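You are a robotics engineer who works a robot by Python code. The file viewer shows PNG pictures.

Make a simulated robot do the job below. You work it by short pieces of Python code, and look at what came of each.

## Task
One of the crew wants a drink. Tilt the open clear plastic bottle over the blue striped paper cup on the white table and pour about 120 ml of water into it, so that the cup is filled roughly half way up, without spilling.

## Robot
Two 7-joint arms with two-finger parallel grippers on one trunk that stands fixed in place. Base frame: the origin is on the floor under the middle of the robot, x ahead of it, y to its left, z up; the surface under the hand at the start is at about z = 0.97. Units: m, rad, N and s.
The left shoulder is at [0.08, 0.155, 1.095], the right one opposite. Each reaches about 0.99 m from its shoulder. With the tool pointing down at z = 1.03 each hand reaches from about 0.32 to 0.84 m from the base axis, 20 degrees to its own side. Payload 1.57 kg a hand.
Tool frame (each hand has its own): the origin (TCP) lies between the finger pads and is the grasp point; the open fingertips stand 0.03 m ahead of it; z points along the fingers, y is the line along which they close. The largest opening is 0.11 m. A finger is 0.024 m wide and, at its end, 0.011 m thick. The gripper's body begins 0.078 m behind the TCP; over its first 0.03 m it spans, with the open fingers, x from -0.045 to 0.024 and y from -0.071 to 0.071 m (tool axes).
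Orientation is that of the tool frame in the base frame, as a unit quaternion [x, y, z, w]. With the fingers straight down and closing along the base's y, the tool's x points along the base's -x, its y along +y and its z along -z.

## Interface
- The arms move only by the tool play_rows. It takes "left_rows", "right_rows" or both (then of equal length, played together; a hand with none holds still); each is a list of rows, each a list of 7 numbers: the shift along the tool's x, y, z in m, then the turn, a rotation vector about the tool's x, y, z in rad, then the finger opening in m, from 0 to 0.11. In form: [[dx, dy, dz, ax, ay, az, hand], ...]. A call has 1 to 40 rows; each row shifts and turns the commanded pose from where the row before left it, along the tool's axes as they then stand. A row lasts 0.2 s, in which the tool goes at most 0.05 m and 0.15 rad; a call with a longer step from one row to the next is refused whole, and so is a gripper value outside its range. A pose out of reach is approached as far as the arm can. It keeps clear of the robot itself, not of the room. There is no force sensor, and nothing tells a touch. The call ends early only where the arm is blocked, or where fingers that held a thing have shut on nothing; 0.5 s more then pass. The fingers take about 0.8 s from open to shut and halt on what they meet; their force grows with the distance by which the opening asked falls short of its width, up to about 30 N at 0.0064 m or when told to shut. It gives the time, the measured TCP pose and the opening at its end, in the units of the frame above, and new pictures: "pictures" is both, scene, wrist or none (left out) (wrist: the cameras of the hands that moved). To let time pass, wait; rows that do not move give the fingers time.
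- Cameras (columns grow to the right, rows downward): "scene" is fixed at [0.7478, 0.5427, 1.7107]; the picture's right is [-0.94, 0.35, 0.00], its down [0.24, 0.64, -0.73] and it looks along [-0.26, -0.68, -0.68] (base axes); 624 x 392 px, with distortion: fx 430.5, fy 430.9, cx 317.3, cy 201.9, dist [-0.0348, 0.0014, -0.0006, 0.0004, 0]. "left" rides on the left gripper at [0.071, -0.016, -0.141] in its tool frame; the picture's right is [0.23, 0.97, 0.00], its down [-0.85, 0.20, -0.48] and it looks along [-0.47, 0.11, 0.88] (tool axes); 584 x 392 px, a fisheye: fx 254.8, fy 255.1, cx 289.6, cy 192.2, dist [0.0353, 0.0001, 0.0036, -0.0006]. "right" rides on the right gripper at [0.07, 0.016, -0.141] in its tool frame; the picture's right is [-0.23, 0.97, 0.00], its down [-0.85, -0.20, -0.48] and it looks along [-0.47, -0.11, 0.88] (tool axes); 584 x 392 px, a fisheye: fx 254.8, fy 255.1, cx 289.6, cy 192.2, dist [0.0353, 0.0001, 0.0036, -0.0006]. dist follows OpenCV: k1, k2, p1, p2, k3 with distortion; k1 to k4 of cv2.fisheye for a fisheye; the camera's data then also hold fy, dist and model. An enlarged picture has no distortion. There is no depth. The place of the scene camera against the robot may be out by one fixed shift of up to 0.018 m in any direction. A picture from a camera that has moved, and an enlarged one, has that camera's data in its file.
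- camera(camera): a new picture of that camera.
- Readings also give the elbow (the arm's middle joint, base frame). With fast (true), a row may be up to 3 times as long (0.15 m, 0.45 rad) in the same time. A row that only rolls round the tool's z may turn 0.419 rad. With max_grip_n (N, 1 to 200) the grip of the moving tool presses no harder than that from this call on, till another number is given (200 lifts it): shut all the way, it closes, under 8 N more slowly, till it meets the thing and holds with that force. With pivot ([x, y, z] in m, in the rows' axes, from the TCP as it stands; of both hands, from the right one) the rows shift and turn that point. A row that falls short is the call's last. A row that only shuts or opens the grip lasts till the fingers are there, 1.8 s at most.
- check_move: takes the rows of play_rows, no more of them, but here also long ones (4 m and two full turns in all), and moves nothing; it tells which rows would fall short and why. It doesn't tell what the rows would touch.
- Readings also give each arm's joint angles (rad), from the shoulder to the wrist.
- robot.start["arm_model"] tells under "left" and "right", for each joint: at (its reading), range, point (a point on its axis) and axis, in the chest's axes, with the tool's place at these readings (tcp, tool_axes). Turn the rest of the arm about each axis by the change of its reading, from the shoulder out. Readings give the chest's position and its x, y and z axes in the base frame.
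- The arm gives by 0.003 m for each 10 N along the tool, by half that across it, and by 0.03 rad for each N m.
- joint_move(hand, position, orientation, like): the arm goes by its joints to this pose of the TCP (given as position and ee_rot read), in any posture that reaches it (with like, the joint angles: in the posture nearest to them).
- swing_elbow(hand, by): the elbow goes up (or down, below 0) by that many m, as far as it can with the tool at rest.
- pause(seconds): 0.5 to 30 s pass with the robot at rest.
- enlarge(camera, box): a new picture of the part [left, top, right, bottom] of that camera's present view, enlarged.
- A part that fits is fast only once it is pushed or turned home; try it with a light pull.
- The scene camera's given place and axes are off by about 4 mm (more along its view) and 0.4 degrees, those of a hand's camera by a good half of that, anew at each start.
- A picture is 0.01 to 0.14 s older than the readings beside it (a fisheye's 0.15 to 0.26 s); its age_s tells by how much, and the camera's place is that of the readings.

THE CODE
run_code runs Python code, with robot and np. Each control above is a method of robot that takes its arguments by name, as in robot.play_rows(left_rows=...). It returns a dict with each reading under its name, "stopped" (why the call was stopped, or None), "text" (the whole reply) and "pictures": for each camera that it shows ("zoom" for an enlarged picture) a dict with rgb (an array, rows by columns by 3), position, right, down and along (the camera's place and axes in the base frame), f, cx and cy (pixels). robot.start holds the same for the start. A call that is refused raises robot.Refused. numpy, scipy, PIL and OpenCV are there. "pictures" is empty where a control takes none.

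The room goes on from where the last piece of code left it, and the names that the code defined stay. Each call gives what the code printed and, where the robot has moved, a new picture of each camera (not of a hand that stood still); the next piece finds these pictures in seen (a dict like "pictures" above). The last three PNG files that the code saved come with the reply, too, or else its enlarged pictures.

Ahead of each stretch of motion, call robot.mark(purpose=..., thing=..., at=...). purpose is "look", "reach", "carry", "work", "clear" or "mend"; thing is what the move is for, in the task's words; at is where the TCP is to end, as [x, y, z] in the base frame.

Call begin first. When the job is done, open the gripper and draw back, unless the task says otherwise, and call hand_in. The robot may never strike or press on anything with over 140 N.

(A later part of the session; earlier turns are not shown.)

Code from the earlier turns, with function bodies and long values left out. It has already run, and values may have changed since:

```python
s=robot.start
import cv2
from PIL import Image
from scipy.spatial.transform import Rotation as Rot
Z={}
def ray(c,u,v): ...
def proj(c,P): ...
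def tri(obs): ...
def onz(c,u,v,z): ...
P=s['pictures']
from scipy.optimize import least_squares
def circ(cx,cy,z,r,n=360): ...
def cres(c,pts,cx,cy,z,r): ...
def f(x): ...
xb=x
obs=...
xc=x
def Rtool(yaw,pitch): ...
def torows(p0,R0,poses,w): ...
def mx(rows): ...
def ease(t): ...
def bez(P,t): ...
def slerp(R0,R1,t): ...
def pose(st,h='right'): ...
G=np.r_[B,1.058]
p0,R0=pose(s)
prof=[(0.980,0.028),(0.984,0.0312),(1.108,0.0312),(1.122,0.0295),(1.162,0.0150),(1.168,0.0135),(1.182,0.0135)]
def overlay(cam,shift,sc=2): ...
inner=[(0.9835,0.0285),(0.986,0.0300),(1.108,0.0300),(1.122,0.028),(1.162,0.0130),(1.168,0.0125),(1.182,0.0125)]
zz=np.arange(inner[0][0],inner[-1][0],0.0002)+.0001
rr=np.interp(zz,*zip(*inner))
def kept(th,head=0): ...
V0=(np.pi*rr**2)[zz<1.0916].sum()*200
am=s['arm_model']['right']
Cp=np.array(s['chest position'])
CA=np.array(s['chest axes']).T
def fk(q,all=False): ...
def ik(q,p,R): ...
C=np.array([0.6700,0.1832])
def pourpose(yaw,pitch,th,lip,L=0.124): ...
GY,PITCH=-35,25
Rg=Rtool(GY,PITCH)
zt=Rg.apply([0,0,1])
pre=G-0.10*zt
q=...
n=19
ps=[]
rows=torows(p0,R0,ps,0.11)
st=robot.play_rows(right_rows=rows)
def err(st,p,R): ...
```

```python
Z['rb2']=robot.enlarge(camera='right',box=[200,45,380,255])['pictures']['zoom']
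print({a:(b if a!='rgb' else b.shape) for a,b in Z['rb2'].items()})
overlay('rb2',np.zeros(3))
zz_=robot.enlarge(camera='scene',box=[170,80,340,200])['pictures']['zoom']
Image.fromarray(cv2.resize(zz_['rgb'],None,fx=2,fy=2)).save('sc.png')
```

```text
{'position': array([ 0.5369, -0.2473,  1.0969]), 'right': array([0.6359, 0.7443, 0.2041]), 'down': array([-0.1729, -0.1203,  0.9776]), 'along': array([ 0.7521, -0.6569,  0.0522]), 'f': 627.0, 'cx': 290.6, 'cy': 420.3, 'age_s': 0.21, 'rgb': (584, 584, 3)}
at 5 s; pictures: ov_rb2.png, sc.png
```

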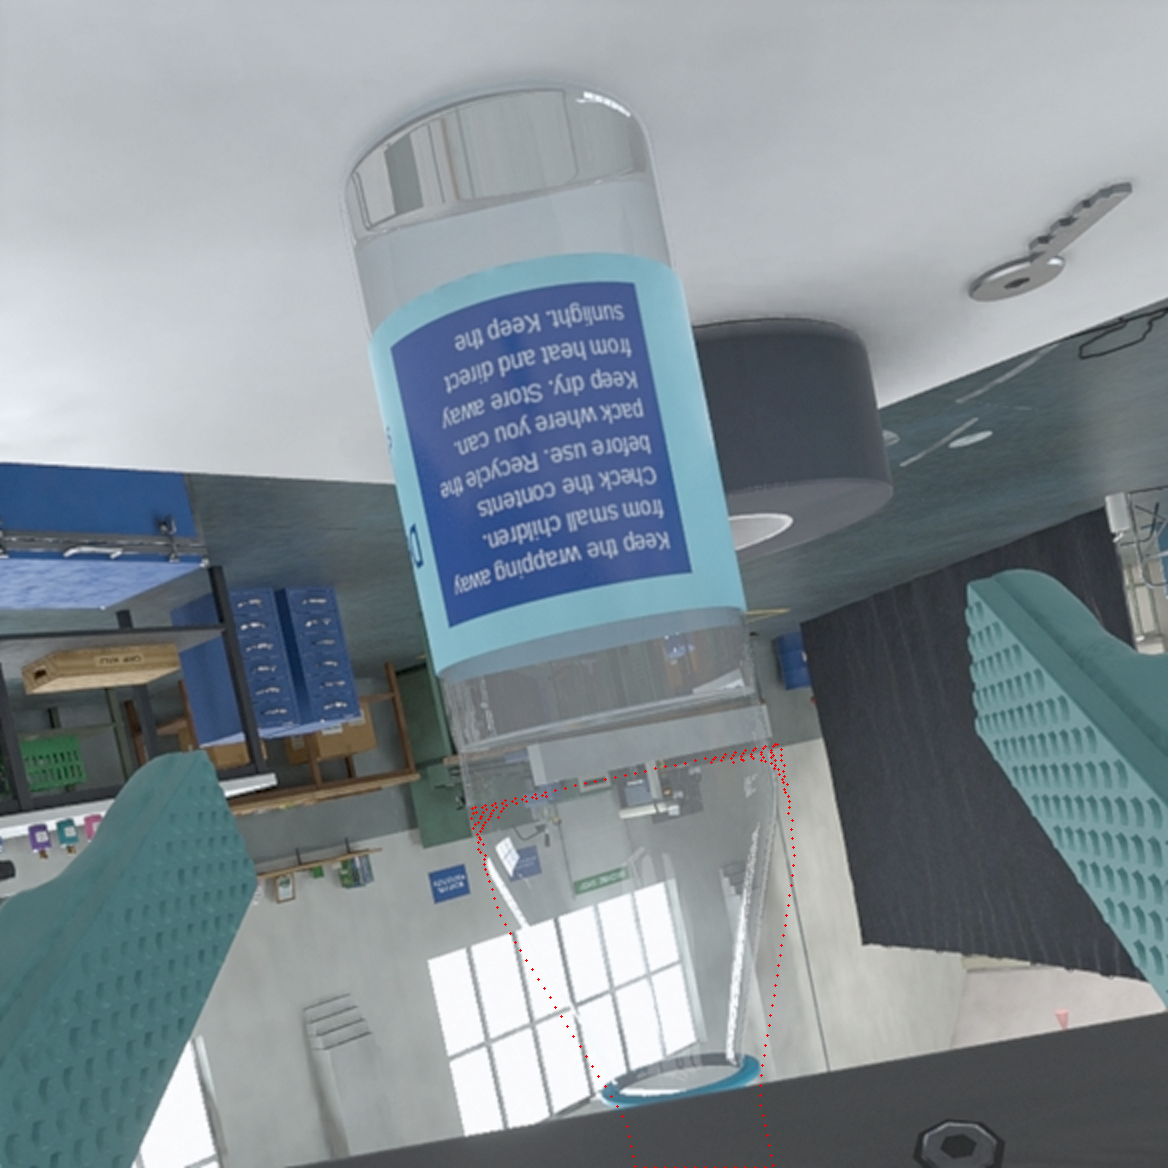

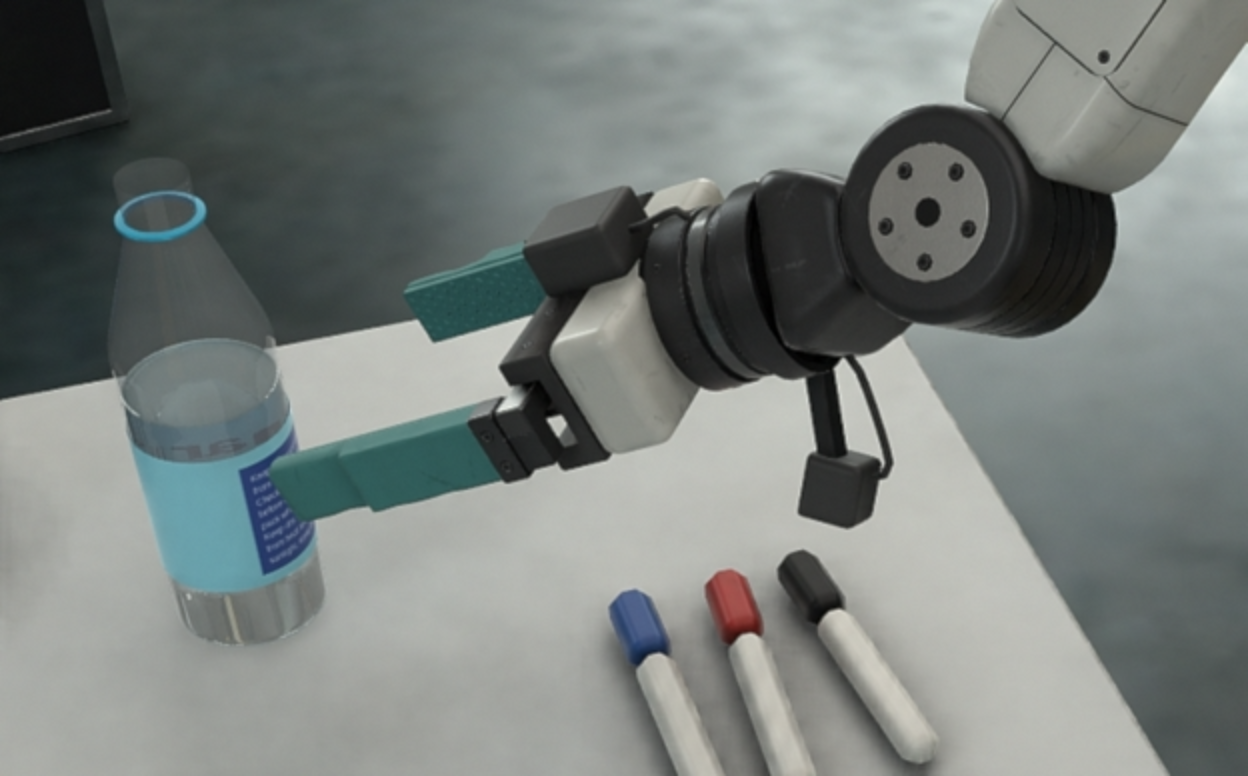

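```python
h=lambda L:[((u+.5)/2-.5,(v+.5)/2-.5) for u,v in L]
obsB={'ring':[('sb1',[(208,122),(314,106),(255,143),(265,86),(290,134),(225,139),(225,96),(295,89)]),('lb',[(127,352),(205,380),(147,339),(185,393),(175,346),(150,383)]),('rb2',h([(602,1093),(759,1069)]))],
'mouth':[('sb1',[(207,74),(250,47),(292,60),(225,54),(275,49)]),('lb',[(96,374),(115,397),(140,406),(103,387)])],
'water':[('sb2',[(183,74),(270,17),(358,52),(215,111),(330,96),(215,34),(320,22),(350,76)]),('lb',[(250,272),(275,312),(330,336),(365,313),(300,328)]),('rb2',h([(465,751),(760,693)]))],
'ltop':[('sb2',[(195,135),(250,154),(300,151),(345,129),(369,102)]),('rb',[(175,403),(220,376),(280,368),(330,379),(370,402)]),('rb2',h([(442,672),(500,647),(580,624),(660,610),(742,609)]))],
'lbot':[('sb2',[(240,283),(290,298),(340,291),(380,273),(398,252)]),('rb',[(215,243),(260,218),(305,212),(360,224),(405,256)]),('rb2',h([(372,338),(420,297),(500,266),(590,252),(665,265)]))],
'base':[('sb2',[(260,339),(315,358),(360,348),(398,324),(408,302)]),('rb',[(245,177),(285,157),(320,152),(365,163),(400,188)]),('rb2',h([(353,170),(400,130),(470,99),(540,88),(600,96)]))]}
def adj(c,d):
    c=dict(c);R=Rot.from_rotvec(d[3:]);c['position']=c['position']+d[:3]
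    for k in('right','down','along'):c[k]=R.apply(c[k])
    return c
def pres(c,pts,P3):
    q=proj(c,P3);out=[];sc=np.linalg.norm(P3.mean(0)-c['position'])/c['f']*1000
    a=q[:-1];e=q[1:]-a
    for p in pts:
        w=np.array(p)-a;t=np.clip((w*e).sum(1)/(e*e).sum(1),0,1);dv=w-e*t[:,None];d=np.linalg.norm(dv,axis=1);i=d.argmin()
        out.append(d[i]*np.sign(e[i,0]*dv[i,1]-e[i,1]*dv[i,0])*sc)
    return out
obsC=obs
cid={'sb1':0,'sb2':0,'sc':0,'lb':1,'lc':1,'rb':2,'rc':2,'rb2':3}
nb=list(obsB);nc=list(obsC)
def f2(x):
    r=[];D=x[4:28].reshape(4,6);k=28
    for O,(a,b) in((obsB,x[0:2]),(obsC,x[2:4])):
        for n in O:
            for cam,pts in O[n]: r+=pres(adj(Z[cam],D[cid[cam]]),pts,circ(a,b,x[k],x[k+1],180))
            k+=2
    c=adj(Z['rb2'],D[3]);rl=(x[28+7]+x[28+9])/2
    for u,v in h([(374,370),(397,485),(432,645),(686,295),(718,470),(741,590)]):
        o,d=ray(c,u,v);d2=d[:2]/np.linalg.norm(d[:2]);w=x[:2]-o[:2]
        r.append((abs(d2[0]*w[1]-d2[1]*w[0])-rl)*1000)
    for j,(sp,sr) in enumerate([(.008,.4),(.002,.2),(.002,.2),(.002,.2)]):
        r+=list(D[j,:3]/sp*.4)+list(np.degrees(D[j,3:])/sr*.4)
    return np.array(r)
x0=np.r_[xb[:2],xc[:2],np.zeros(24),xb[11:],xc[11:]]
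sol=least_squares(f2,x0,x_scale=0.001,loss='soft_l1',f_scale=.5);X=sol.x;D=X[4:28].reshape(4,6)
print(X[:4],np.std(sol.fun));print(D)
for i,n in enumerate(nb+nc):print(n,X[28+2*i:30+2*i])
```

```text
[ 0.732  -0.4046  0.6695  0.1827] 0.3236552882733905
[[ 0.0011 -0.0034 -0.0042  0.0036  0.0021 -0.0007]
 [ 0.0006  0.0001  0.0002 -0.0014  0.0018 -0.0007]
 [-0.0008  0.0001 -0.0004 -0.0026  0.002   0.002 ]
 [ 0.0002 -0.0001  0.0004 -0.0014  0.0043  0.    ]]
ring [1.1621 0.0169]
mouth [1.1785 0.0133]
water [1.088  0.0298]
ltop [1.0718 0.0308]
lbot [1.009  0.0313]
base [0.9795 0.0291]
rim [1.0626 0.0416]
base [0.9756 0.0285]
rimin [1.0613 0.0362]
at 5 s; pictures: none, as the robot has not moved
```

```python
G=np.array([0.732,-0.4046,1.054]);C=X[2:4].copy();RIM=1.063
a,Ra=pose(st);n=7
ps=[(a+(G-a)*ease((i+1)/n),slerp(Ra,Rg,(i+1)/n)) for i in range(n)]
rows=torows(a,Ra,ps,[.11,.11,.11,.11,.10,.09,.08])+[[0,0,0,0,0,0,0.0]]
robot.mark(purpose='reach',thing='open clear plastic bottle',at=[float(v) for v in G])
st=robot.play_rows(right_rows=rows,max_grip_n=18)
print(st['text']);err(st,G,Rg)
```

```text
clock: 8.0
left_position: [0.4208, 0.1108, 1.3901]
left_ee_rot: [0.0, 1.0, 0.001, 0.0]
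left_width: 0.1099
left_joint angles: [-0.337, -0.007, 0.028, 1.297, -0.159, 1.906, 0.316]
left_elbow: [0.1143, 0.2084, 1.4838]
right_position: [0.7318, -0.4051, 1.0515]
right_ee_rot: [0.254, 0.803, -0.163, 0.514]
right_width: 0.0599
right_joint angles: [0.211, 0.518, -0.028, 1.923, -2.419, 0.63, 2.548]
right_elbow: [0.3031, -0.2553, 1.4039]
right joints allow a turn about the tool's z of: [1.92, -6.283]
chest position: [0.0827, -0.0008, 1.0945]
chest axes: [[1.0, 0.0, -0.0028], [0.0, 1.0, 0.0004], [0.0028, -0.0004, 1.0]]
err mm [-0.2 -0.5 -2.5] deg [-0.1798 -0.1898 -0.1301]
at 8 s; pictures: scene, right
```

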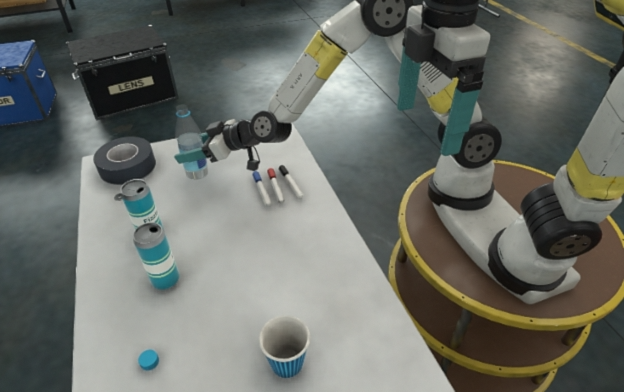

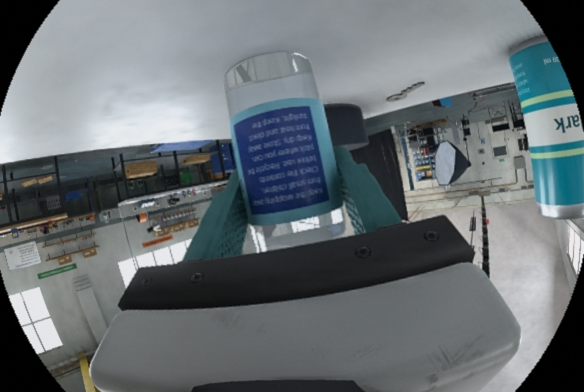

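```python
def integ(p,R,rows):
    for r in rows:
        p=p+R.apply(r[:3]);R=R*Rot.from_rotvec(r[3:6])
    return p,R
cmd=integ(pre,Rg,rows);print(cmd[0]);err(st,*cmd)
cmdG=cmd;stG=st
Gp,GR=pose(st)
grip_pic=robot.enlarge(camera='right',box=[190,40,390,260])['pictures']['zoom']
zs=robot.enlarge(camera='scene',box=[150,95,240,190])['pictures']['zoom']
# bottle model (world at grasp) -> any tool pose
def bott(Pw,p,R): return p+(R*GR.inv()).apply(Pw-Gp)
BC={n:X[28+2*i:30+2*i] for i,n in enumerate(nb)}
def draw(c,curves,name,sc=2,gam=1):
    im=cv2.resize(c['rgb'],None,fx=sc,fy=sc,interpolation=cv2.INTER_CUBIC)
    im=np.clip((im/255.)**gam*255,0,255).astype(np.uint8)
    for cu in curves:
        for p in (proj(c,cu)+.5)*sc-.5: cv2.circle(im,(int(round(p[0])),int(round(p[1]))),1,(255,0,0),-1)
    Image.fromarray(im).save(name)
def bcurves(p,R,ns=('ring','mouth','ltop','lbot','base')): return [bott(circ(X[0],X[1],*BC[n],30),p,R) for n in ns]
draw(adj(zs,D[0]),bcurves(Gp,GR),'a.png');draw(adj(grip_pic,D[3]),bcurves(Gp,GR),'b.png')
LM=BC['mouth'][0]-Gp[2];print(LM)
def pp(yaw,th,lip): return pourpose(yaw,PITCH,th,np.array(lip),LM)
for py in (15,25,35):
    y=np.radians(py);d=np.array([-np.sin(y),np.cos(y)])
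    way=[(Gp,GR),(G+[-.01,0,.05],Rg),(np.array([.70,-.2,1.12]),Rtool(-18,PITCH)),(np.array([.71,0,1.12]),Rtool(0,PITCH)),pp(py-10,45,np.r_[C-d*.04,1.17]),pp(py,72,np.r_[C-d*.015,1.10]),pp(py,88,np.r_[C-d*.015,1.083])]
    q=np.array(st['right_joint angles']);print(py)
    for (a,Ra),(b,Rb) in zip(way[:-1],way[1:]):
        for t in np.linspace(0,1,9)[1:]:q=ik(q,a+(b-a)*t,slerp(Ra,Rb,t))
        print('  ',b,q.round(2),fk(q,True)[2][3].round(2))
    print(robot.check_move(right_rows=torows(Gp,GR,way[1:],0.0))['text'])
```

```text
[ 0.7324 -0.4051  1.0527]
err mm [-0.583  -0.0248 -1.1524] deg [-0.2496 -0.147  -0.1175]
0.12700358919065002
15
   [ 0.722  -0.4046  1.104 ] [ 0.17  0.42 -0.07  1.92 -2.29  0.54  2.41] [ 0.27 -0.24  1.43]
   [ 0.7  -0.2   1.12] [-0.04  0.31  0.08  2.12 -2.28  0.63  2.4 ] [ 0.24 -0.2   1.45]
   [0.71 0.   1.12] [-0.23  0.42  0.21  2.04 -2.25  0.64  2.32] [ 0.27 -0.16  1.44]
   [0.6885 0.0455 1.0894] [-0.54  0.59  0.07  2.01 -2.07  1.03  1.64] [ 0.29 -0.07  1.42]
   [0.7057 0.0477 1.0731] [-0.59  0.7  -0.04  2.04 -2.34  1.15  1.43] [ 0.32 -0.05  1.39]
   [0.7064 0.0452 1.0916] [-0.65  0.73 -0.12  2.03 -2.36  1.25  1.23] [ 0.31 -0.03  1.39]
every row is in reach
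25
   [ 0.722  -0.4046  1.104 ] [ 0.17  0.42 -0.07  1.92 -2.29  0.54  2.41] [ 0.27 -0.24  1.43]
   [ 0.7  -0.2   1.12] [-0.04  0.31  0.08  2.12 -2.28  0.63  2.4 ] [ 0.24 -0.2   1.45]
   [0.71 0.   1.12] [-0.23  0.42  0.21  2.04 -2.25  0.64  2.32] [ 0.27 -0.16  1.44]
   [0.712  0.0509 1.0894] [-0.46  0.58  0.06  2.02 -2.32  0.89  1.7 ] [ 0.3  -0.09  1.42]
   [0.7286 0.056  1.0731] [-0.51  0.69 -0.05  2.03 -2.6   1.05  1.51] [ 0.33 -0.07  1.39]
   [0.7297 0.0537 1.0916] [-0.58  0.71 -0.13  2.03 -2.62  1.17  1.32] [ 0.32 -0.05  1.39]
every row is in reach
35
   [ 0.722  -0.4046  1.104 ] [ 0.17  0.42 -0.07  1.92 -2.29  0.54  2.41] [ 0.27 -0.24  1.43]
   [ 0.7  -0.2   1.12] [-0.04  0.31  0.08  2.12 -2.28  0.63  2.4 ] [ 0.24 -0.2   1.45]
   [0.71 0.   1.12] [-0.23  0.42  0.21  2.04 -2.25  0.64  2.32] [ 0.27 -0.16  1.44]
   [0.7343 0.0602 1.0894] [-0.37  0.58  0.08  1.99 -2.59  0.75  1.8 ] [ 0.31 -0.11  1.41]
   [0.7497 0.0682 1.0731] [-0.41  0.69 -0.03  1.99 -2.88  0.97  1.6 ] [ 0.34 -0.09  1.39]
   [0.7512 0.0661 1.0916] [-0.48  0.72 -0.11  2.   -2.89  1.09  1.41] [ 0.34 -0.07  1.38]
right hand would fall short: row 6 (row 6: joint 5 at its end (1 is at the shoulder); short by 0.006 m and 0.105 rad; another posture of the arm reaches the last pose)
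at 8 s; pictures: scene, a.png, b.png
```

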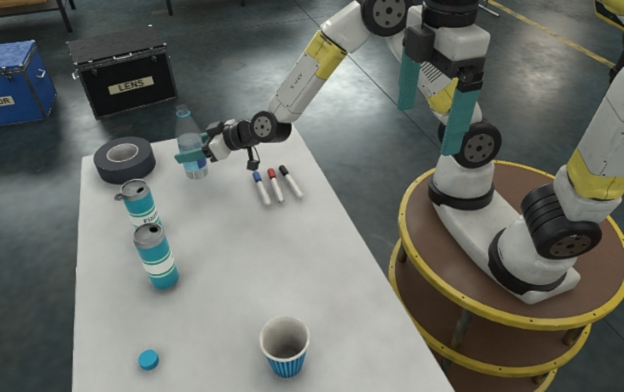

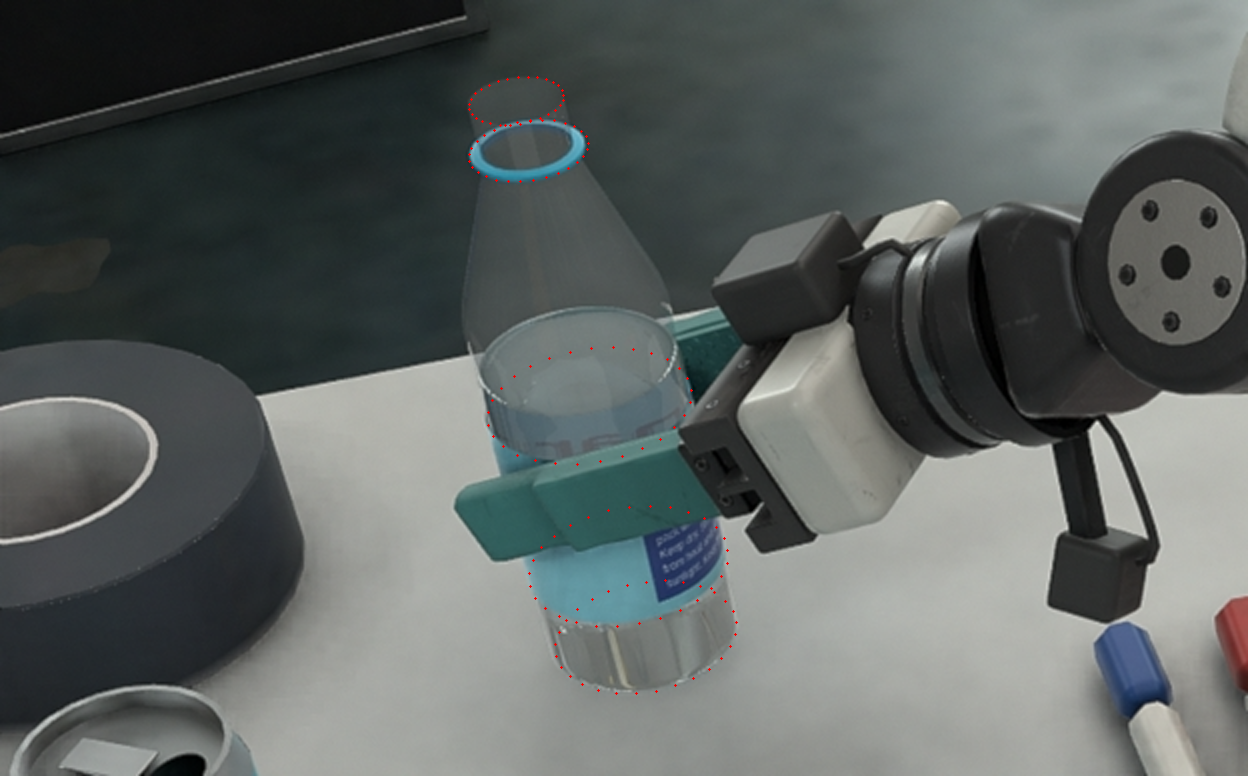

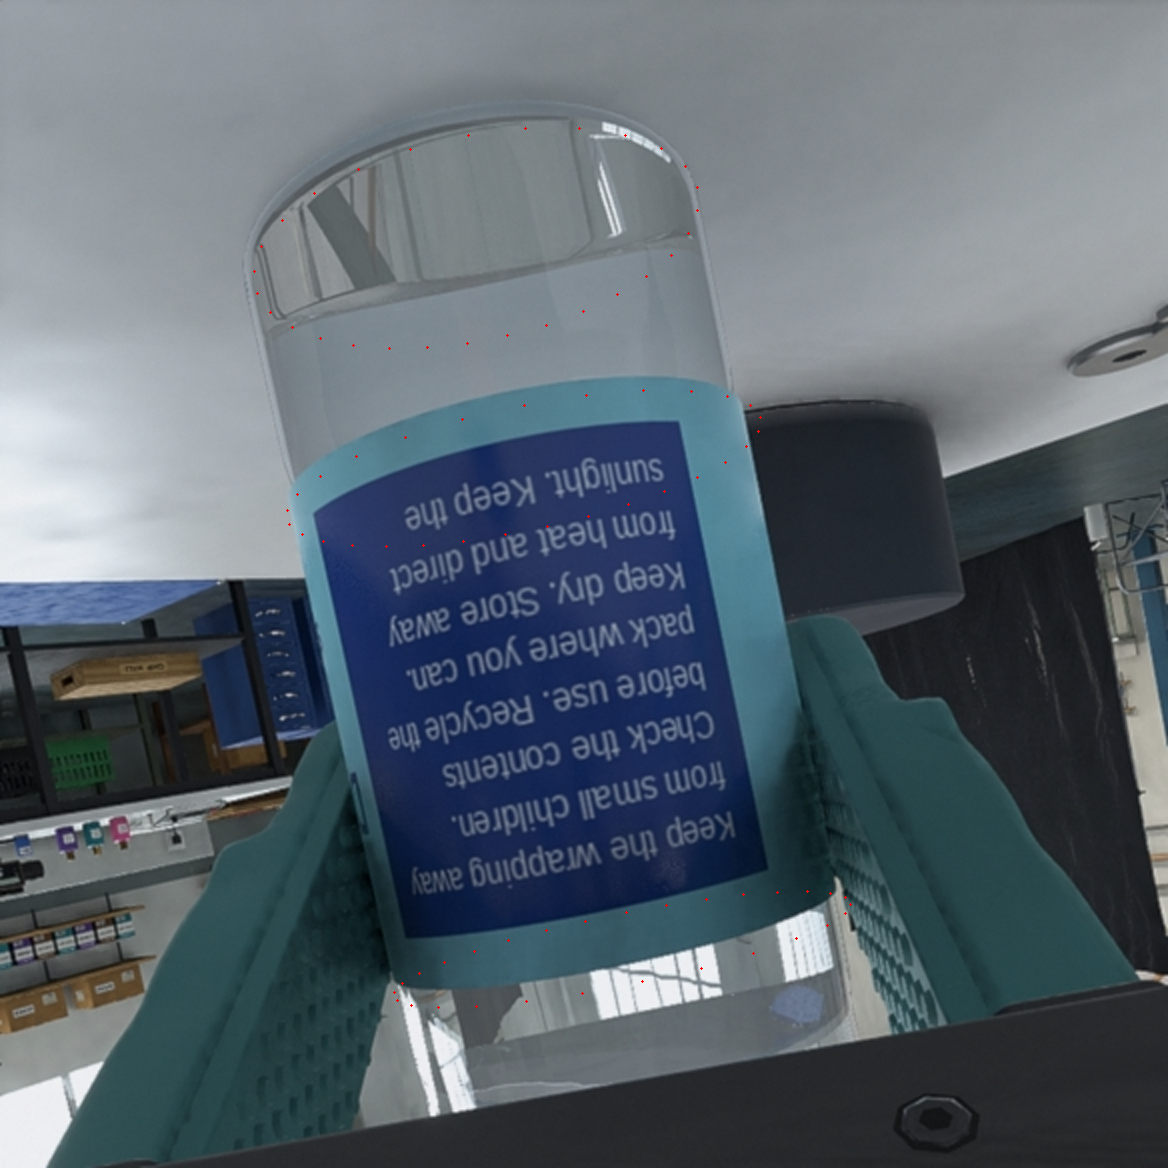

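```python
from scipy.interpolate import CubicSpline,PchipInterpolator
PY=20;dd=np.array([-np.sin(np.radians(PY)),np.cos(np.radians(PY))])
# tool pose from the bottle's yaw and tilt, using the measured grasp
def Rb(yaw,th):
    y=np.radians(yaw);return Rot.from_rotvec(-np.array([np.cos(y),np.sin(y),0])*np.radians(th))*Rot.from_euler('z',yaw-GY,degrees=True)
dG=np.array([-np.sin(np.radians(GY)),np.cos(np.radians(GY))])
LIP=np.r_[X[:2]+dG*0.013,BC['mouth'][0]]
def lippose(th,back,z):
    R=Rb(PY,th);return np.r_[C-dd*back,z]-R.apply(LIP-Gp),R*GR
surf=np.vstack([circ(X[0],X[1],z-0.0037,np.interp(z,*zip(*prof)),36) for z in np.arange(0.98,1.1821,0.002)]+[circ(X[0],X[1],*BC['ring'],36)])
rimc=circ(C[0],C[1],RIM,0.0416,90)
def clear(p,R):
    S=bott(surf,p,R);return round(np.linalg.norm(S[:,None]-rimc[None],axis=2).min(),4),round(S[:,2].min()-0.976,4)
def tilt(R): return np.degrees(np.arccos((R*GR.inv()).apply([0,0,1])[2]))
pe,Re=lippose(70,0.015,1.102)
T=[0,1.0,2.6,4.2,5.4,7.0]
W=np.array([[*cmd[0],-35,0],[*(cmd[0]+[-.003,.012,.04]),-34,0],[.708,-.21,1.118,-19,0],[.706,-.005,1.115,0,5],[.712,.046,1.092,11,36],[*pe,PY,70]])
def smoothpath(T,W,n):
    f=PchipInterpolator([T[0]-1,*T,T[-1]+1],np.vstack([W[0],W,W[-1]]))
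    from scipy.ndimage import gaussian_filter1d
    tt=np.linspace(T[0]-.3,T[-1]+.3,n*10+1);V=gaussian_filter1d(f(tt),10,axis=0,mode='nearest')[10::10]
    V[-1]=W[-1];return V
V=smoothpath(T,W,36)
ps=[(v[:3],Rb(v[3],v[4])*GR) for v in V]
for v,(p,R) in zip(V,ps):print(v.round(3),bott(LIP,p,R).round(3),clear(p,R))
print('acc',np.abs(np.diff(V[:,:3],2,axis=0)).max()/.04)
rows=torows(*cmd,ps,0.0);print(mx(rows),robot.check_move(right_rows=rows)['text'])
```

```text
[  0.732  -0.405   1.054 -34.987   0.   ] [ 0.74  -0.394  1.181] (np.float64(0.5178), np.float64(0.0023))
[  0.732  -0.404   1.056 -34.939   0.   ] [ 0.74  -0.393  1.183] (np.float64(0.5173), np.float64(0.0053))
[  0.732  -0.403   1.063 -34.823   0.   ] [ 0.739 -0.392  1.19 ] (np.float64(0.5158), np.float64(0.0118))
[  0.731  -0.401   1.072 -34.626   0.   ] [ 0.739 -0.389  1.199] (np.float64(0.5134), np.float64(0.0211))
[  0.73   -0.397   1.082 -34.341   0.   ] [ 0.738 -0.386  1.209] (np.float64(0.5099), np.float64(0.031))
[  0.729  -0.392   1.09  -33.903   0.   ] [ 0.737 -0.381  1.217] (np.float64(0.5044), np.float64(0.0391))
[  0.728  -0.382   1.096 -33.138   0.   ] [ 0.735 -0.371  1.223] (np.float64(0.4948), np.float64(0.0453))
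[  0.725  -0.367   1.101 -31.883   0.   ] [ 0.732 -0.355  1.228] (np.float64(0.479), np.float64(0.0503))
[  0.722  -0.345   1.106 -30.138   0.   ] [ 0.728 -0.333  1.233] (np.float64(0.4571), np.float64(0.0547))
[  0.718  -0.319   1.11  -28.014   0.   ] [ 0.724 -0.307  1.237] (np.float64(0.4307), np.float64(0.0587))
[  0.715  -0.29    1.113 -25.654   0.   ] [ 0.72  -0.278  1.24 ] (np.float64(0.4015), np.float64(0.062))
[  0.712  -0.26    1.116 -23.198   0.001] [ 0.717 -0.248  1.243] (np.float64(0.3714), np.float64(0.0644))
[  0.709  -0.231   1.117 -20.763   0.013] [ 0.714 -0.218  1.244] (np.float64(0.3422), np.float64(0.0659))
[  0.708  -0.203   1.118 -18.378   0.072] [ 0.712 -0.19   1.245] (np.float64(0.314), np.float64(0.0665))
[  0.707  -0.174   1.118 -15.963   0.245] [ 0.711 -0.16   1.245] (np.float64(0.2855), np.float64(0.0665))
[  0.707  -0.144   1.118 -13.449   0.58 ] [ 0.71  -0.129  1.245] (np.float64(0.2557), np.float64(0.0662))
[  0.707  -0.113   1.117 -10.848   1.088] [ 0.71  -0.097  1.244] (np.float64(0.2254), np.float64(0.0656))
[ 0.706 -0.083  1.117 -8.219  1.762] [ 0.709 -0.065  1.243] (np.float64(0.1961), np.float64(0.0649))
[ 0.706 -0.055  1.116 -5.626  2.595] [ 0.708 -0.036  1.243] (np.float64(0.1693), np.float64(0.064))
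[ 0.706 -0.031  1.116 -3.132  3.618] [ 0.707 -0.01   1.242] (np.float64(0.1466), np.float64(0.063))
[ 0.706 -0.012  1.115 -0.777  5.066] [0.706 0.013 1.24 ] (np.float64(0.1289), np.float64(0.0615))
[0.706 0.003 1.113 1.446 7.555] [0.706 0.033 1.237] (np.float64(0.1155), np.float64(0.0588))
[ 0.707  0.015  1.11   3.574 11.648] [0.705 0.054 1.232] (np.float64(0.1049), np.float64(0.0546))
[ 0.708  0.026  1.106  5.612 17.211] [0.703 0.076 1.223] (np.float64(0.0953), np.float64(0.0496))
[ 0.71   0.035  1.101  7.537 23.555] [0.701 0.098 1.212] (np.float64(0.0858), np.float64(0.0448))
[ 0.711  0.041  1.096  9.32  29.907] [0.699 0.115 1.2  ] (np.float64(0.0767), np.float64(0.041))
[ 0.712  0.045  1.092 10.974 35.835] [0.696 0.129 1.187] (np.float64(0.0686), np.float64(0.0386))
[ 0.713  0.047  1.088 12.566 41.509] [0.692 0.139 1.175] (np.float64(0.0607), np.float64(0.0373))
[ 0.714  0.049  1.085 14.146 47.256] [0.689 0.148 1.161] (np.float64(0.0524), np.float64(0.0369))
[ 0.715  0.05   1.081 15.683 53.02 ] [0.685 0.155 1.147] (np.float64(0.0441), np.float64(0.0372))
[ 0.715  0.051  1.078 17.095 58.456] [0.681 0.161 1.133] (np.float64(0.0356), np.float64(0.0378))
[ 0.716  0.051  1.075 18.291 63.153] [0.679 0.165 1.121] (np.float64(0.0289), np.float64(0.0389))
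[ 0.717  0.052  1.073 19.184 66.707] [0.676 0.167 1.111] (np.float64(0.0234), np.float64(0.04))
[ 0.717  0.052  1.072 19.718 68.856] [0.675 0.168 1.105] (np.float64(0.0198), np.float64(0.0407))
[ 0.717  0.052  1.071 19.939 69.752] [0.675 0.169 1.103] (np.float64(0.0183), np.float64(0.0411))
[ 0.717  0.052  1.071 20.    70.   ] [0.675 0.169 1.102] (np.float64(0.0179), np.float64(0.0412))
acc 0.1535751482850664
(36, np.float64(0.030870964979534916), np.float64(0.11569524936497427)) every row is in reach
at 8 s; pictures: scene
```

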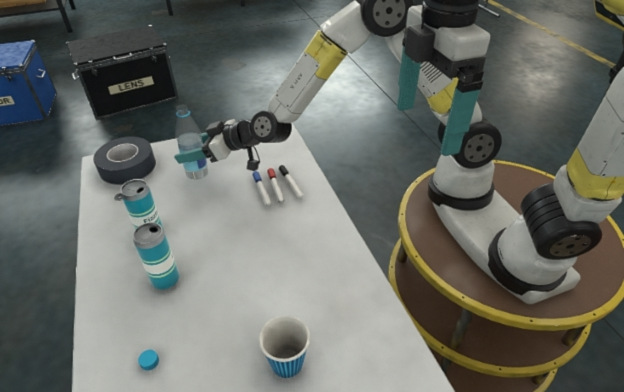

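```python
def play(ps,w=0.0,**k):
    global cmd,st
    rows=torows(*cmd,ps,w);st=robot.play_rows(right_rows=rows,**k);cmd=ps[-1]
    print('t',st['clock'],'stopped',st['stopped'],'w',st['right_width'],st['right_joint angles'],st['right_elbow']);err(st,*cmd)
    p,R=pose(st);print('tilt',tilt(R),'lip',bott(LIP,p,R),clear(p,R))
robot.mark(purpose='carry',thing='open clear plastic bottle',at=[float(v) for v in pe])
play(ps)
def look(extra=[]):
    global zs,zl
    p,R=pose(st)
    zs=robot.enlarge(camera='scene',box=[240,295,330,385])['pictures']['zoom']
    zl=robot.enlarge(camera='left',box=[255,180,325,245])['pictures']['zoom']
    draw(adj(zs,D[0]),bcurves(p,R,('ring','mouth'))+extra,'a.png');draw(adj(zl,D[1]),bcurves(p,R,('ring','mouth'))+extra,'b.png')
look([rimc])
```

```text
t 16.3 stopped None w 0.0599 [-0.545, 0.684, -0.038, 2.046, -2.466, 1.098, 1.494] [0.3188, -0.0577, 1.3915]
err mm [-0.431   2.9125 -0.3461] deg [-0.0791  0.0124 -0.0008]
tilt 70.07006177887976 lip [0.6742 0.1716 1.1015] (np.float64(0.0157), np.float64(0.0409))
at 17 s; pictures: scene, right, a.png, b.png
```

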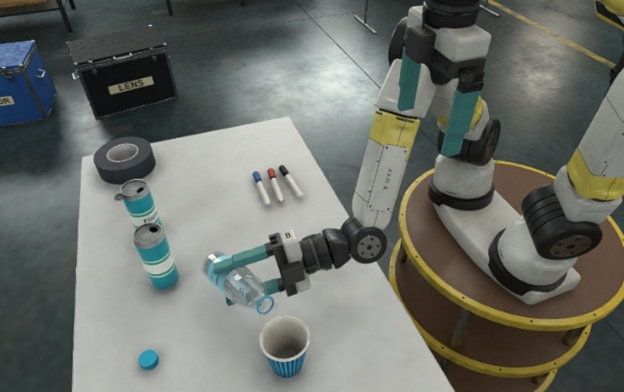

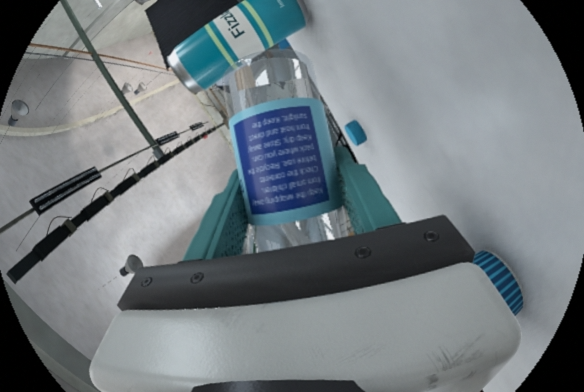

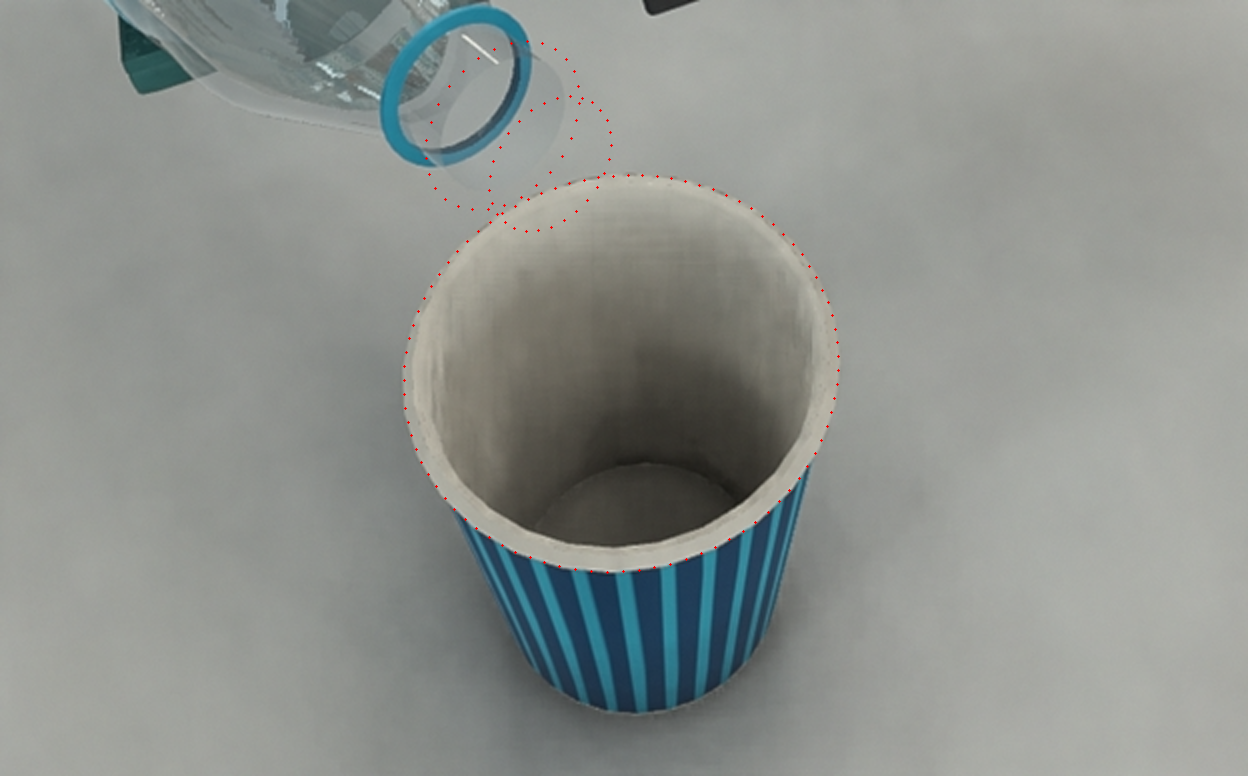

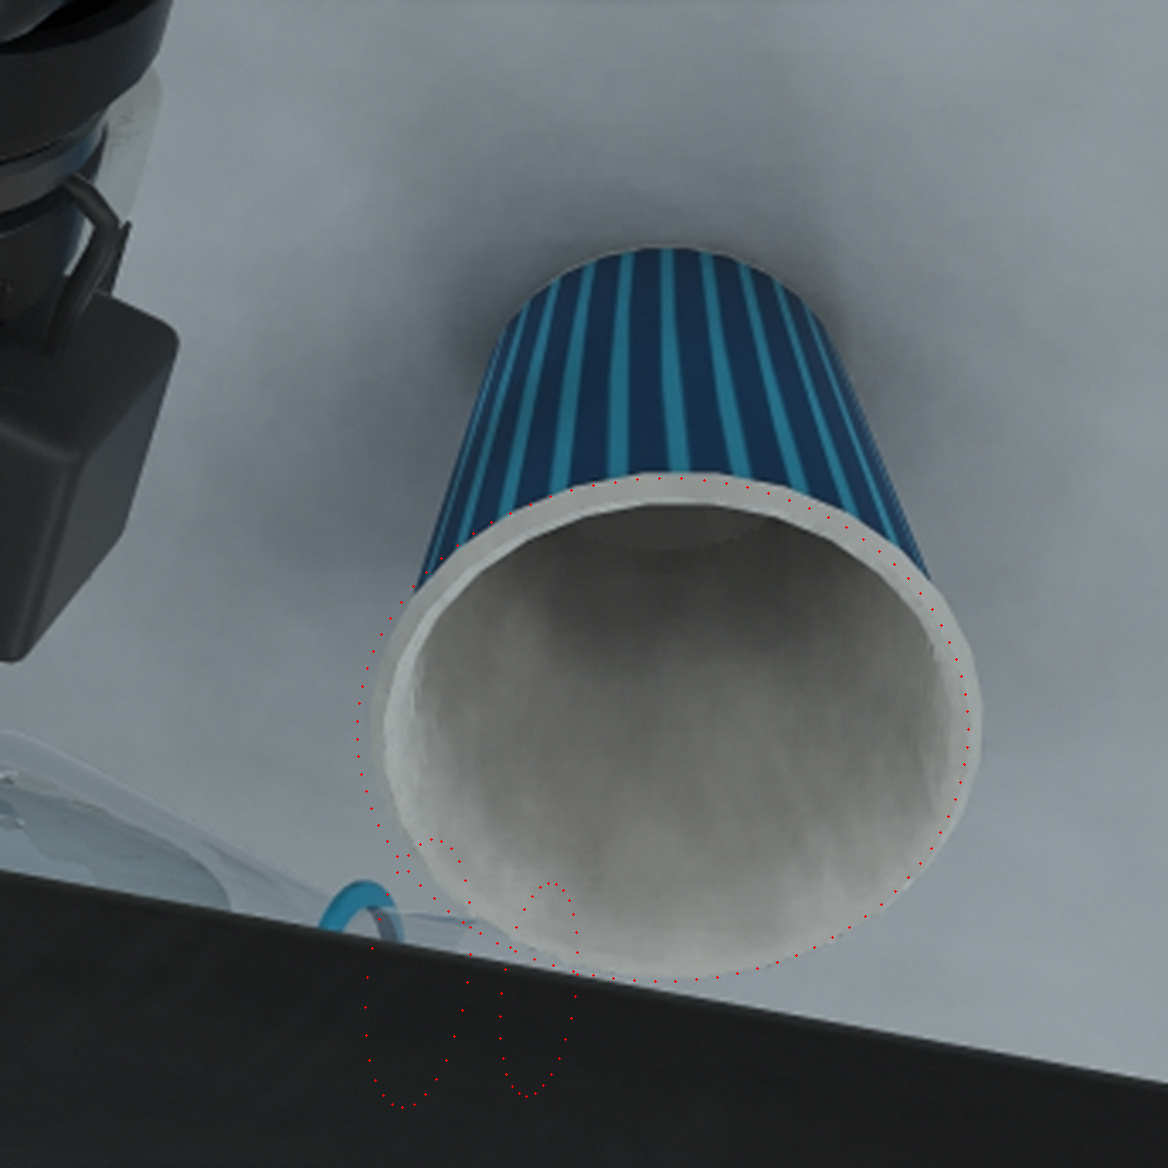

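```python
p,R=pose(st)
zs2=robot.enlarge(camera='scene',box=[195,225,320,325])['pictures']['zoom']
zr=robot.enlarge(camera='right',box=[190,40,390,260])['pictures']['zoom']
def fingers(p,R,w):
    out=[]
    for sg in(-1,1):
        for yy in (w/2,w/2+.011):
            out+=[[x,sg*yy,.03] for x in np.linspace(-.012,.012,7)]+[[x,sg*yy,z] for x in(-.012,.012) for z in np.linspace(0,.03,7)]
    return p+R.apply(out)
draw(adj(zs2,D[0]),bcurves(p,R)+[fingers(p,R,.06)],'a.png')
Image.fromarray(cv2.resize((zr['rgb']*.5+grip_pic['rgb']*.5).astype(np.uint8),None,fx=2,fy=2)).save('b.png')
zr2=robot.enlarge(camera='right',box=[450,230,545,330])['pictures']['zoom']
draw(adj(zr2,D[3]*0),[circ(*C,0.976,0.0285,60),circ(*C,1.0,0.0315,60),rimc],'c.png')
print(zl['position'],Z['lc']['position'],zl['along'],Z['lc']['along']);print(st['text'])
```

```text
[0.3502 0.097  1.5315] [0.3506 0.094  1.5317] [ 0.4647  0.1087 -0.8788] [ 0.4654  0.1083 -0.8784]
clock: 16.3
left_position: [0.4195, 0.1129, 1.3913]
left_ee_rot: [0.0, 1.0, 0.001, 0.0]
left_width: 0.1099
left_joint angles: [-0.337, -0.007, 0.028, 1.297, -0.159, 1.906, 0.316]
left_elbow: [0.1145, 0.2077, 1.4819]
right_position: [0.7167, 0.0551, 1.0709]
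right_ee_rot: [-0.424, 0.625, -0.4, 0.519]
right_width: 0.0599
right_joint angles: [-0.545, 0.684, -0.038, 2.046, -2.466, 1.098, 1.494]
right_elbow: [0.3188, -0.0577, 1.3915]
right joints allow a turn about the tool's z of: [2.443, -3.491]
chest position: [0.0829, 0.001, 1.0949]
chest axes: [[1.0, 0.0, -0.0029], [0.0, 1.0, -0.0006], [0.0029, 0.0006, 1.0]]
at 17 s; pictures: a.png, b.png, c.png
```

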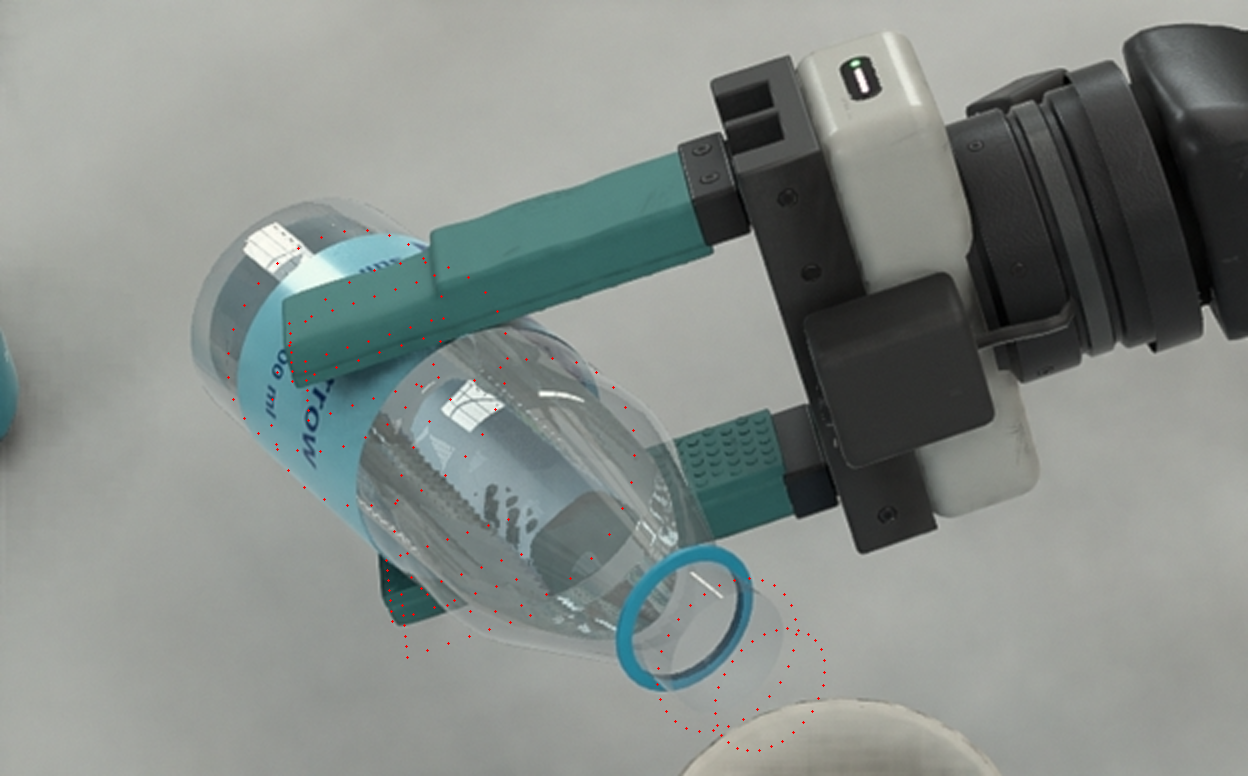

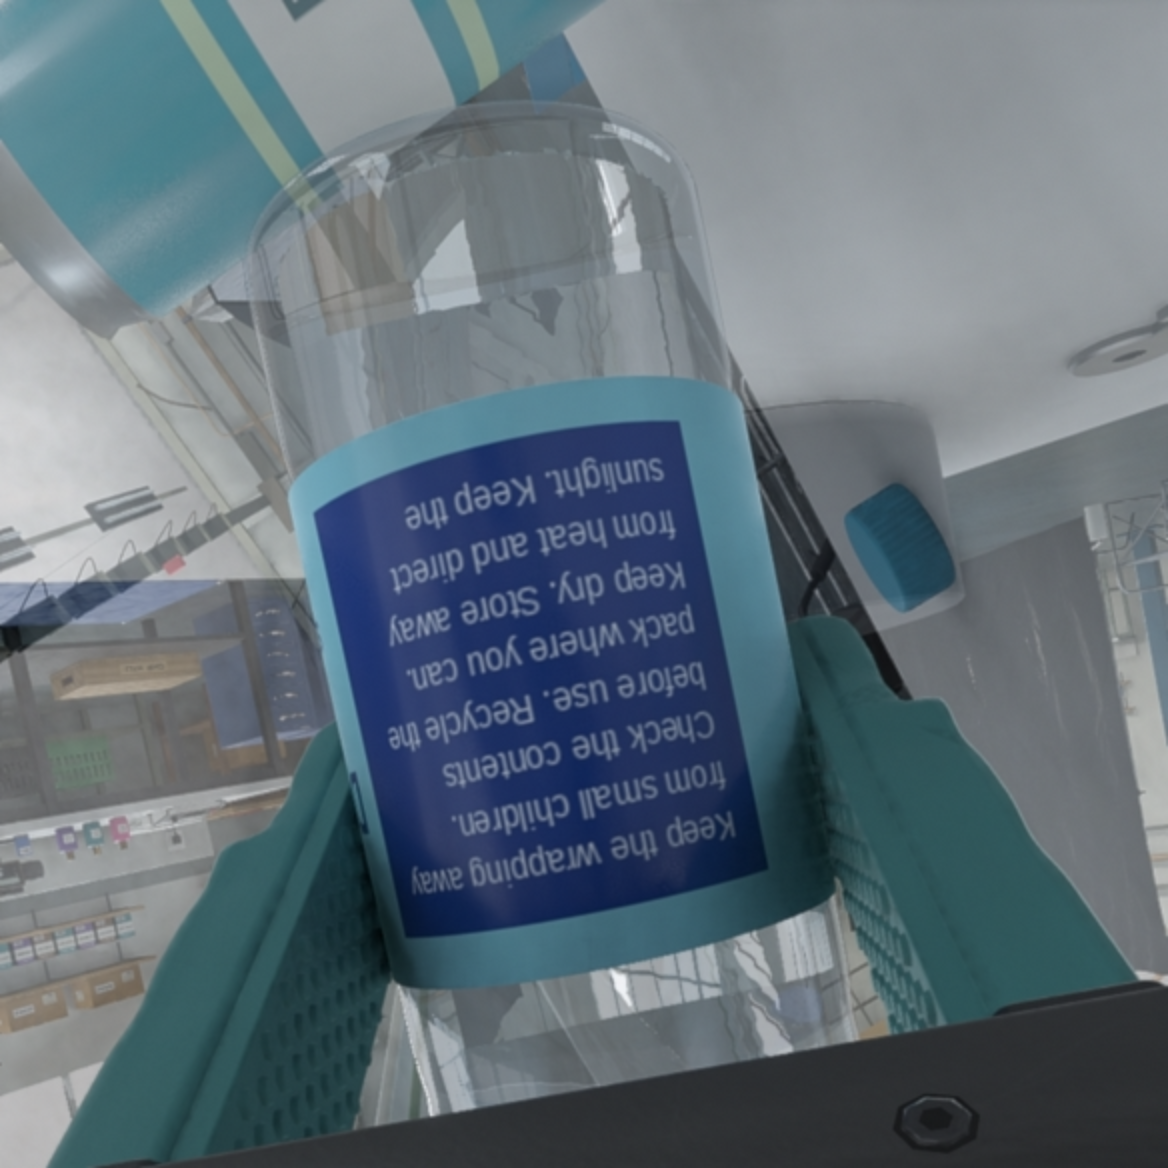

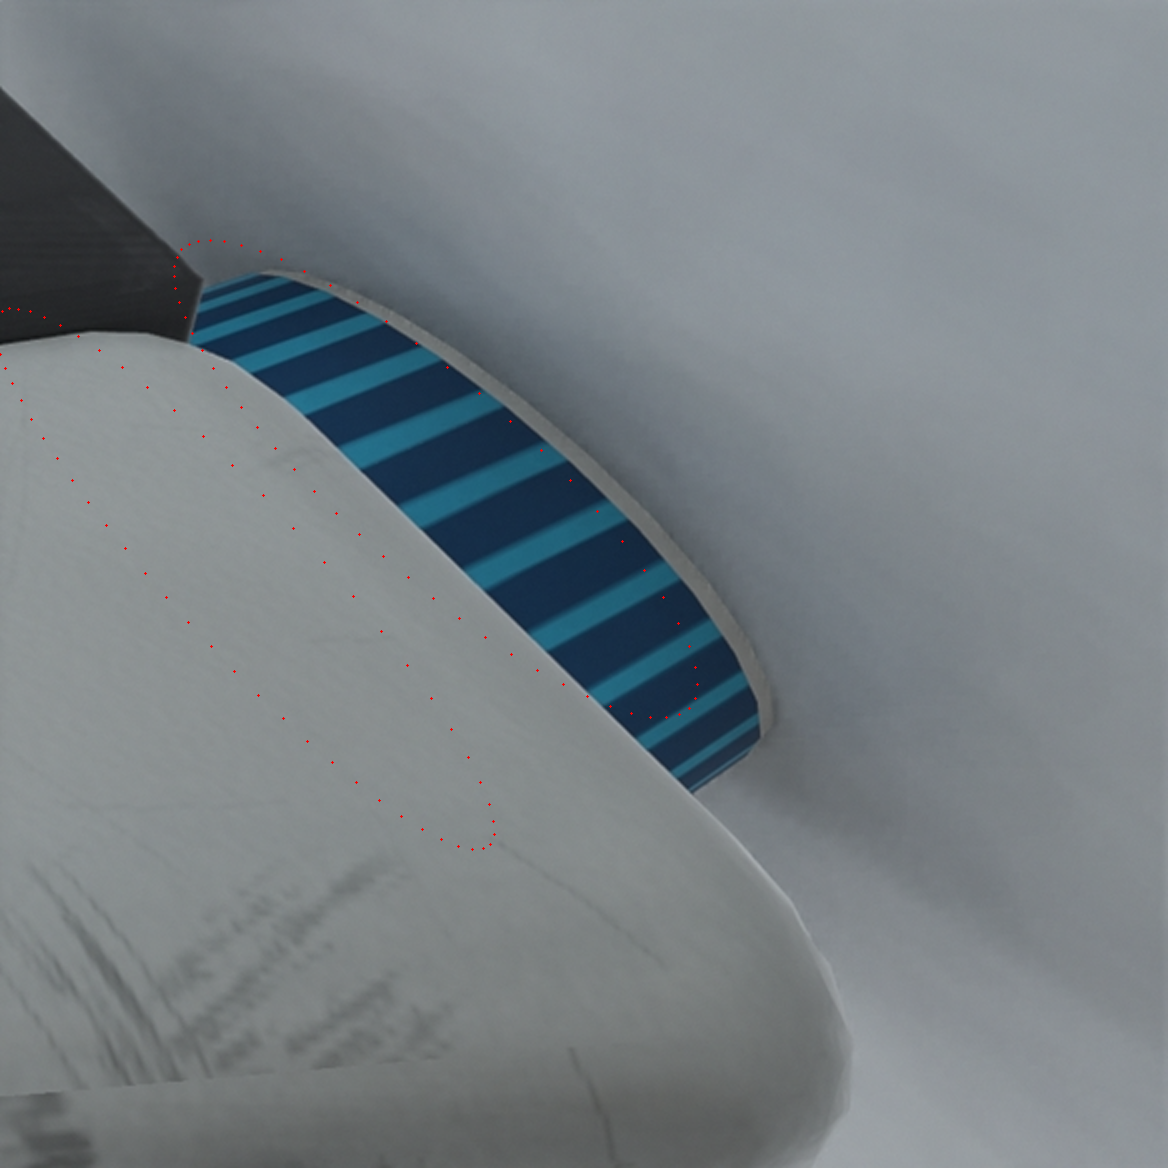

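```python
rimL=h([(370,740),(680,472),(982,725),(670,980),(460,545),(890,540),(450,900),(900,895)])
def fL(d): 
    dd_=D[1].copy();dd_[:3]+=d;return np.r_[pres(adj(zl,dd_),rimL,circ(*C,1.0626,.0416)),d*100]
dL=D[1].copy();dL[:3]+=least_squares(fL,np.zeros(3),x_scale=.001).x;print(dL)
O=[(adj(zs,D[0]),'ring',h([(380,110),(430,168),(532,62),(485,5),(410,40),(500,138),(392,148),(520,22)])),
(adj(zs,D[0]),'mouth',h([(565,105),(545,160),(485,192),(555,72)])),
(adj(zl,dL),'ring',h([(320,926),(338,893),(363,879),(388,891)])),
(adj(zs2,D[0]),'lbot',h([(238,390),(250,325),(290,272),(340,242),(390,233)])),
(adj(zs2,D[0]),'ltop',h([(357,480),(370,420),(410,367),(362,520)])),
(adj(zs2,D[0]),'base',h([(194,330),(215,262),(260,217),(320,200)]))]
M0=bott(LIP,p,R)
def corr(Pw,x): return M0+x[:3]+Rot.from_rotvec(x[3:]).apply(Pw-M0)
def f3(x):
    r=[]
    for c,n,pts in O: r+=list(np.array(pres(c,pts,corr(bott(circ(X[0],X[1],*BC[n]),p,R),x)))*(.4 if n in('base','mouth') else 1))
    return np.r_[r,x[3:]/.02*.4]
so=least_squares(f3,np.zeros(6),x_scale=[.001]*3+[.01]*3);xcorr=so.x
print(xcorr[:3],np.degrees(xcorr[3:]),so.fun.round(1))
u=Rot.from_rotvec(xcorr[3:]).apply((R*GR.inv()).apply([0,0,1]));print('tilt',np.degrees(np.arccos(u[2])),'lip',corr(M0,xcorr),'rel',corr(M0,xcorr)-np.r_[C,RIM],'tcp',corr(p,xcorr)-p)
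draw(adj(zs2,D[0]),[corr(c,xcorr) for c in bcurves(p,R)+[fingers(p,R,.06)]],'a.png')
draw(adj(zl,dL),[corr(c,xcorr) for c in bcurves(p,R)]+[rimc],'b.png')
```

```text
[ 0.0031 -0.001  -0.0024 -0.0014  0.0018 -0.0007]
[ 0.0061 -0.0091  0.0033] [ 0.0331  0.0698 -0.0806] [-0.1 -0.5 -0.3 -0.5 -0.2  0.  -0.5 -0.3  0.1  0.2  0.1  0.  -0.   0.2
 -0.2  0.1 -0.2 -0.1 -0.3 -0.4 -0.  -0.1  0.6  0.4 -0.   0.1  0.3  0.5
  0.2  0.   0.  -0. ]
tilt 70.01510101958148 lip [0.6804 0.1625 1.1048] rel [ 0.0108 -0.0202  0.0418] tcp [ 0.0059 -0.0091  0.0032]
at 17 s; pictures: a.png, b.png
```

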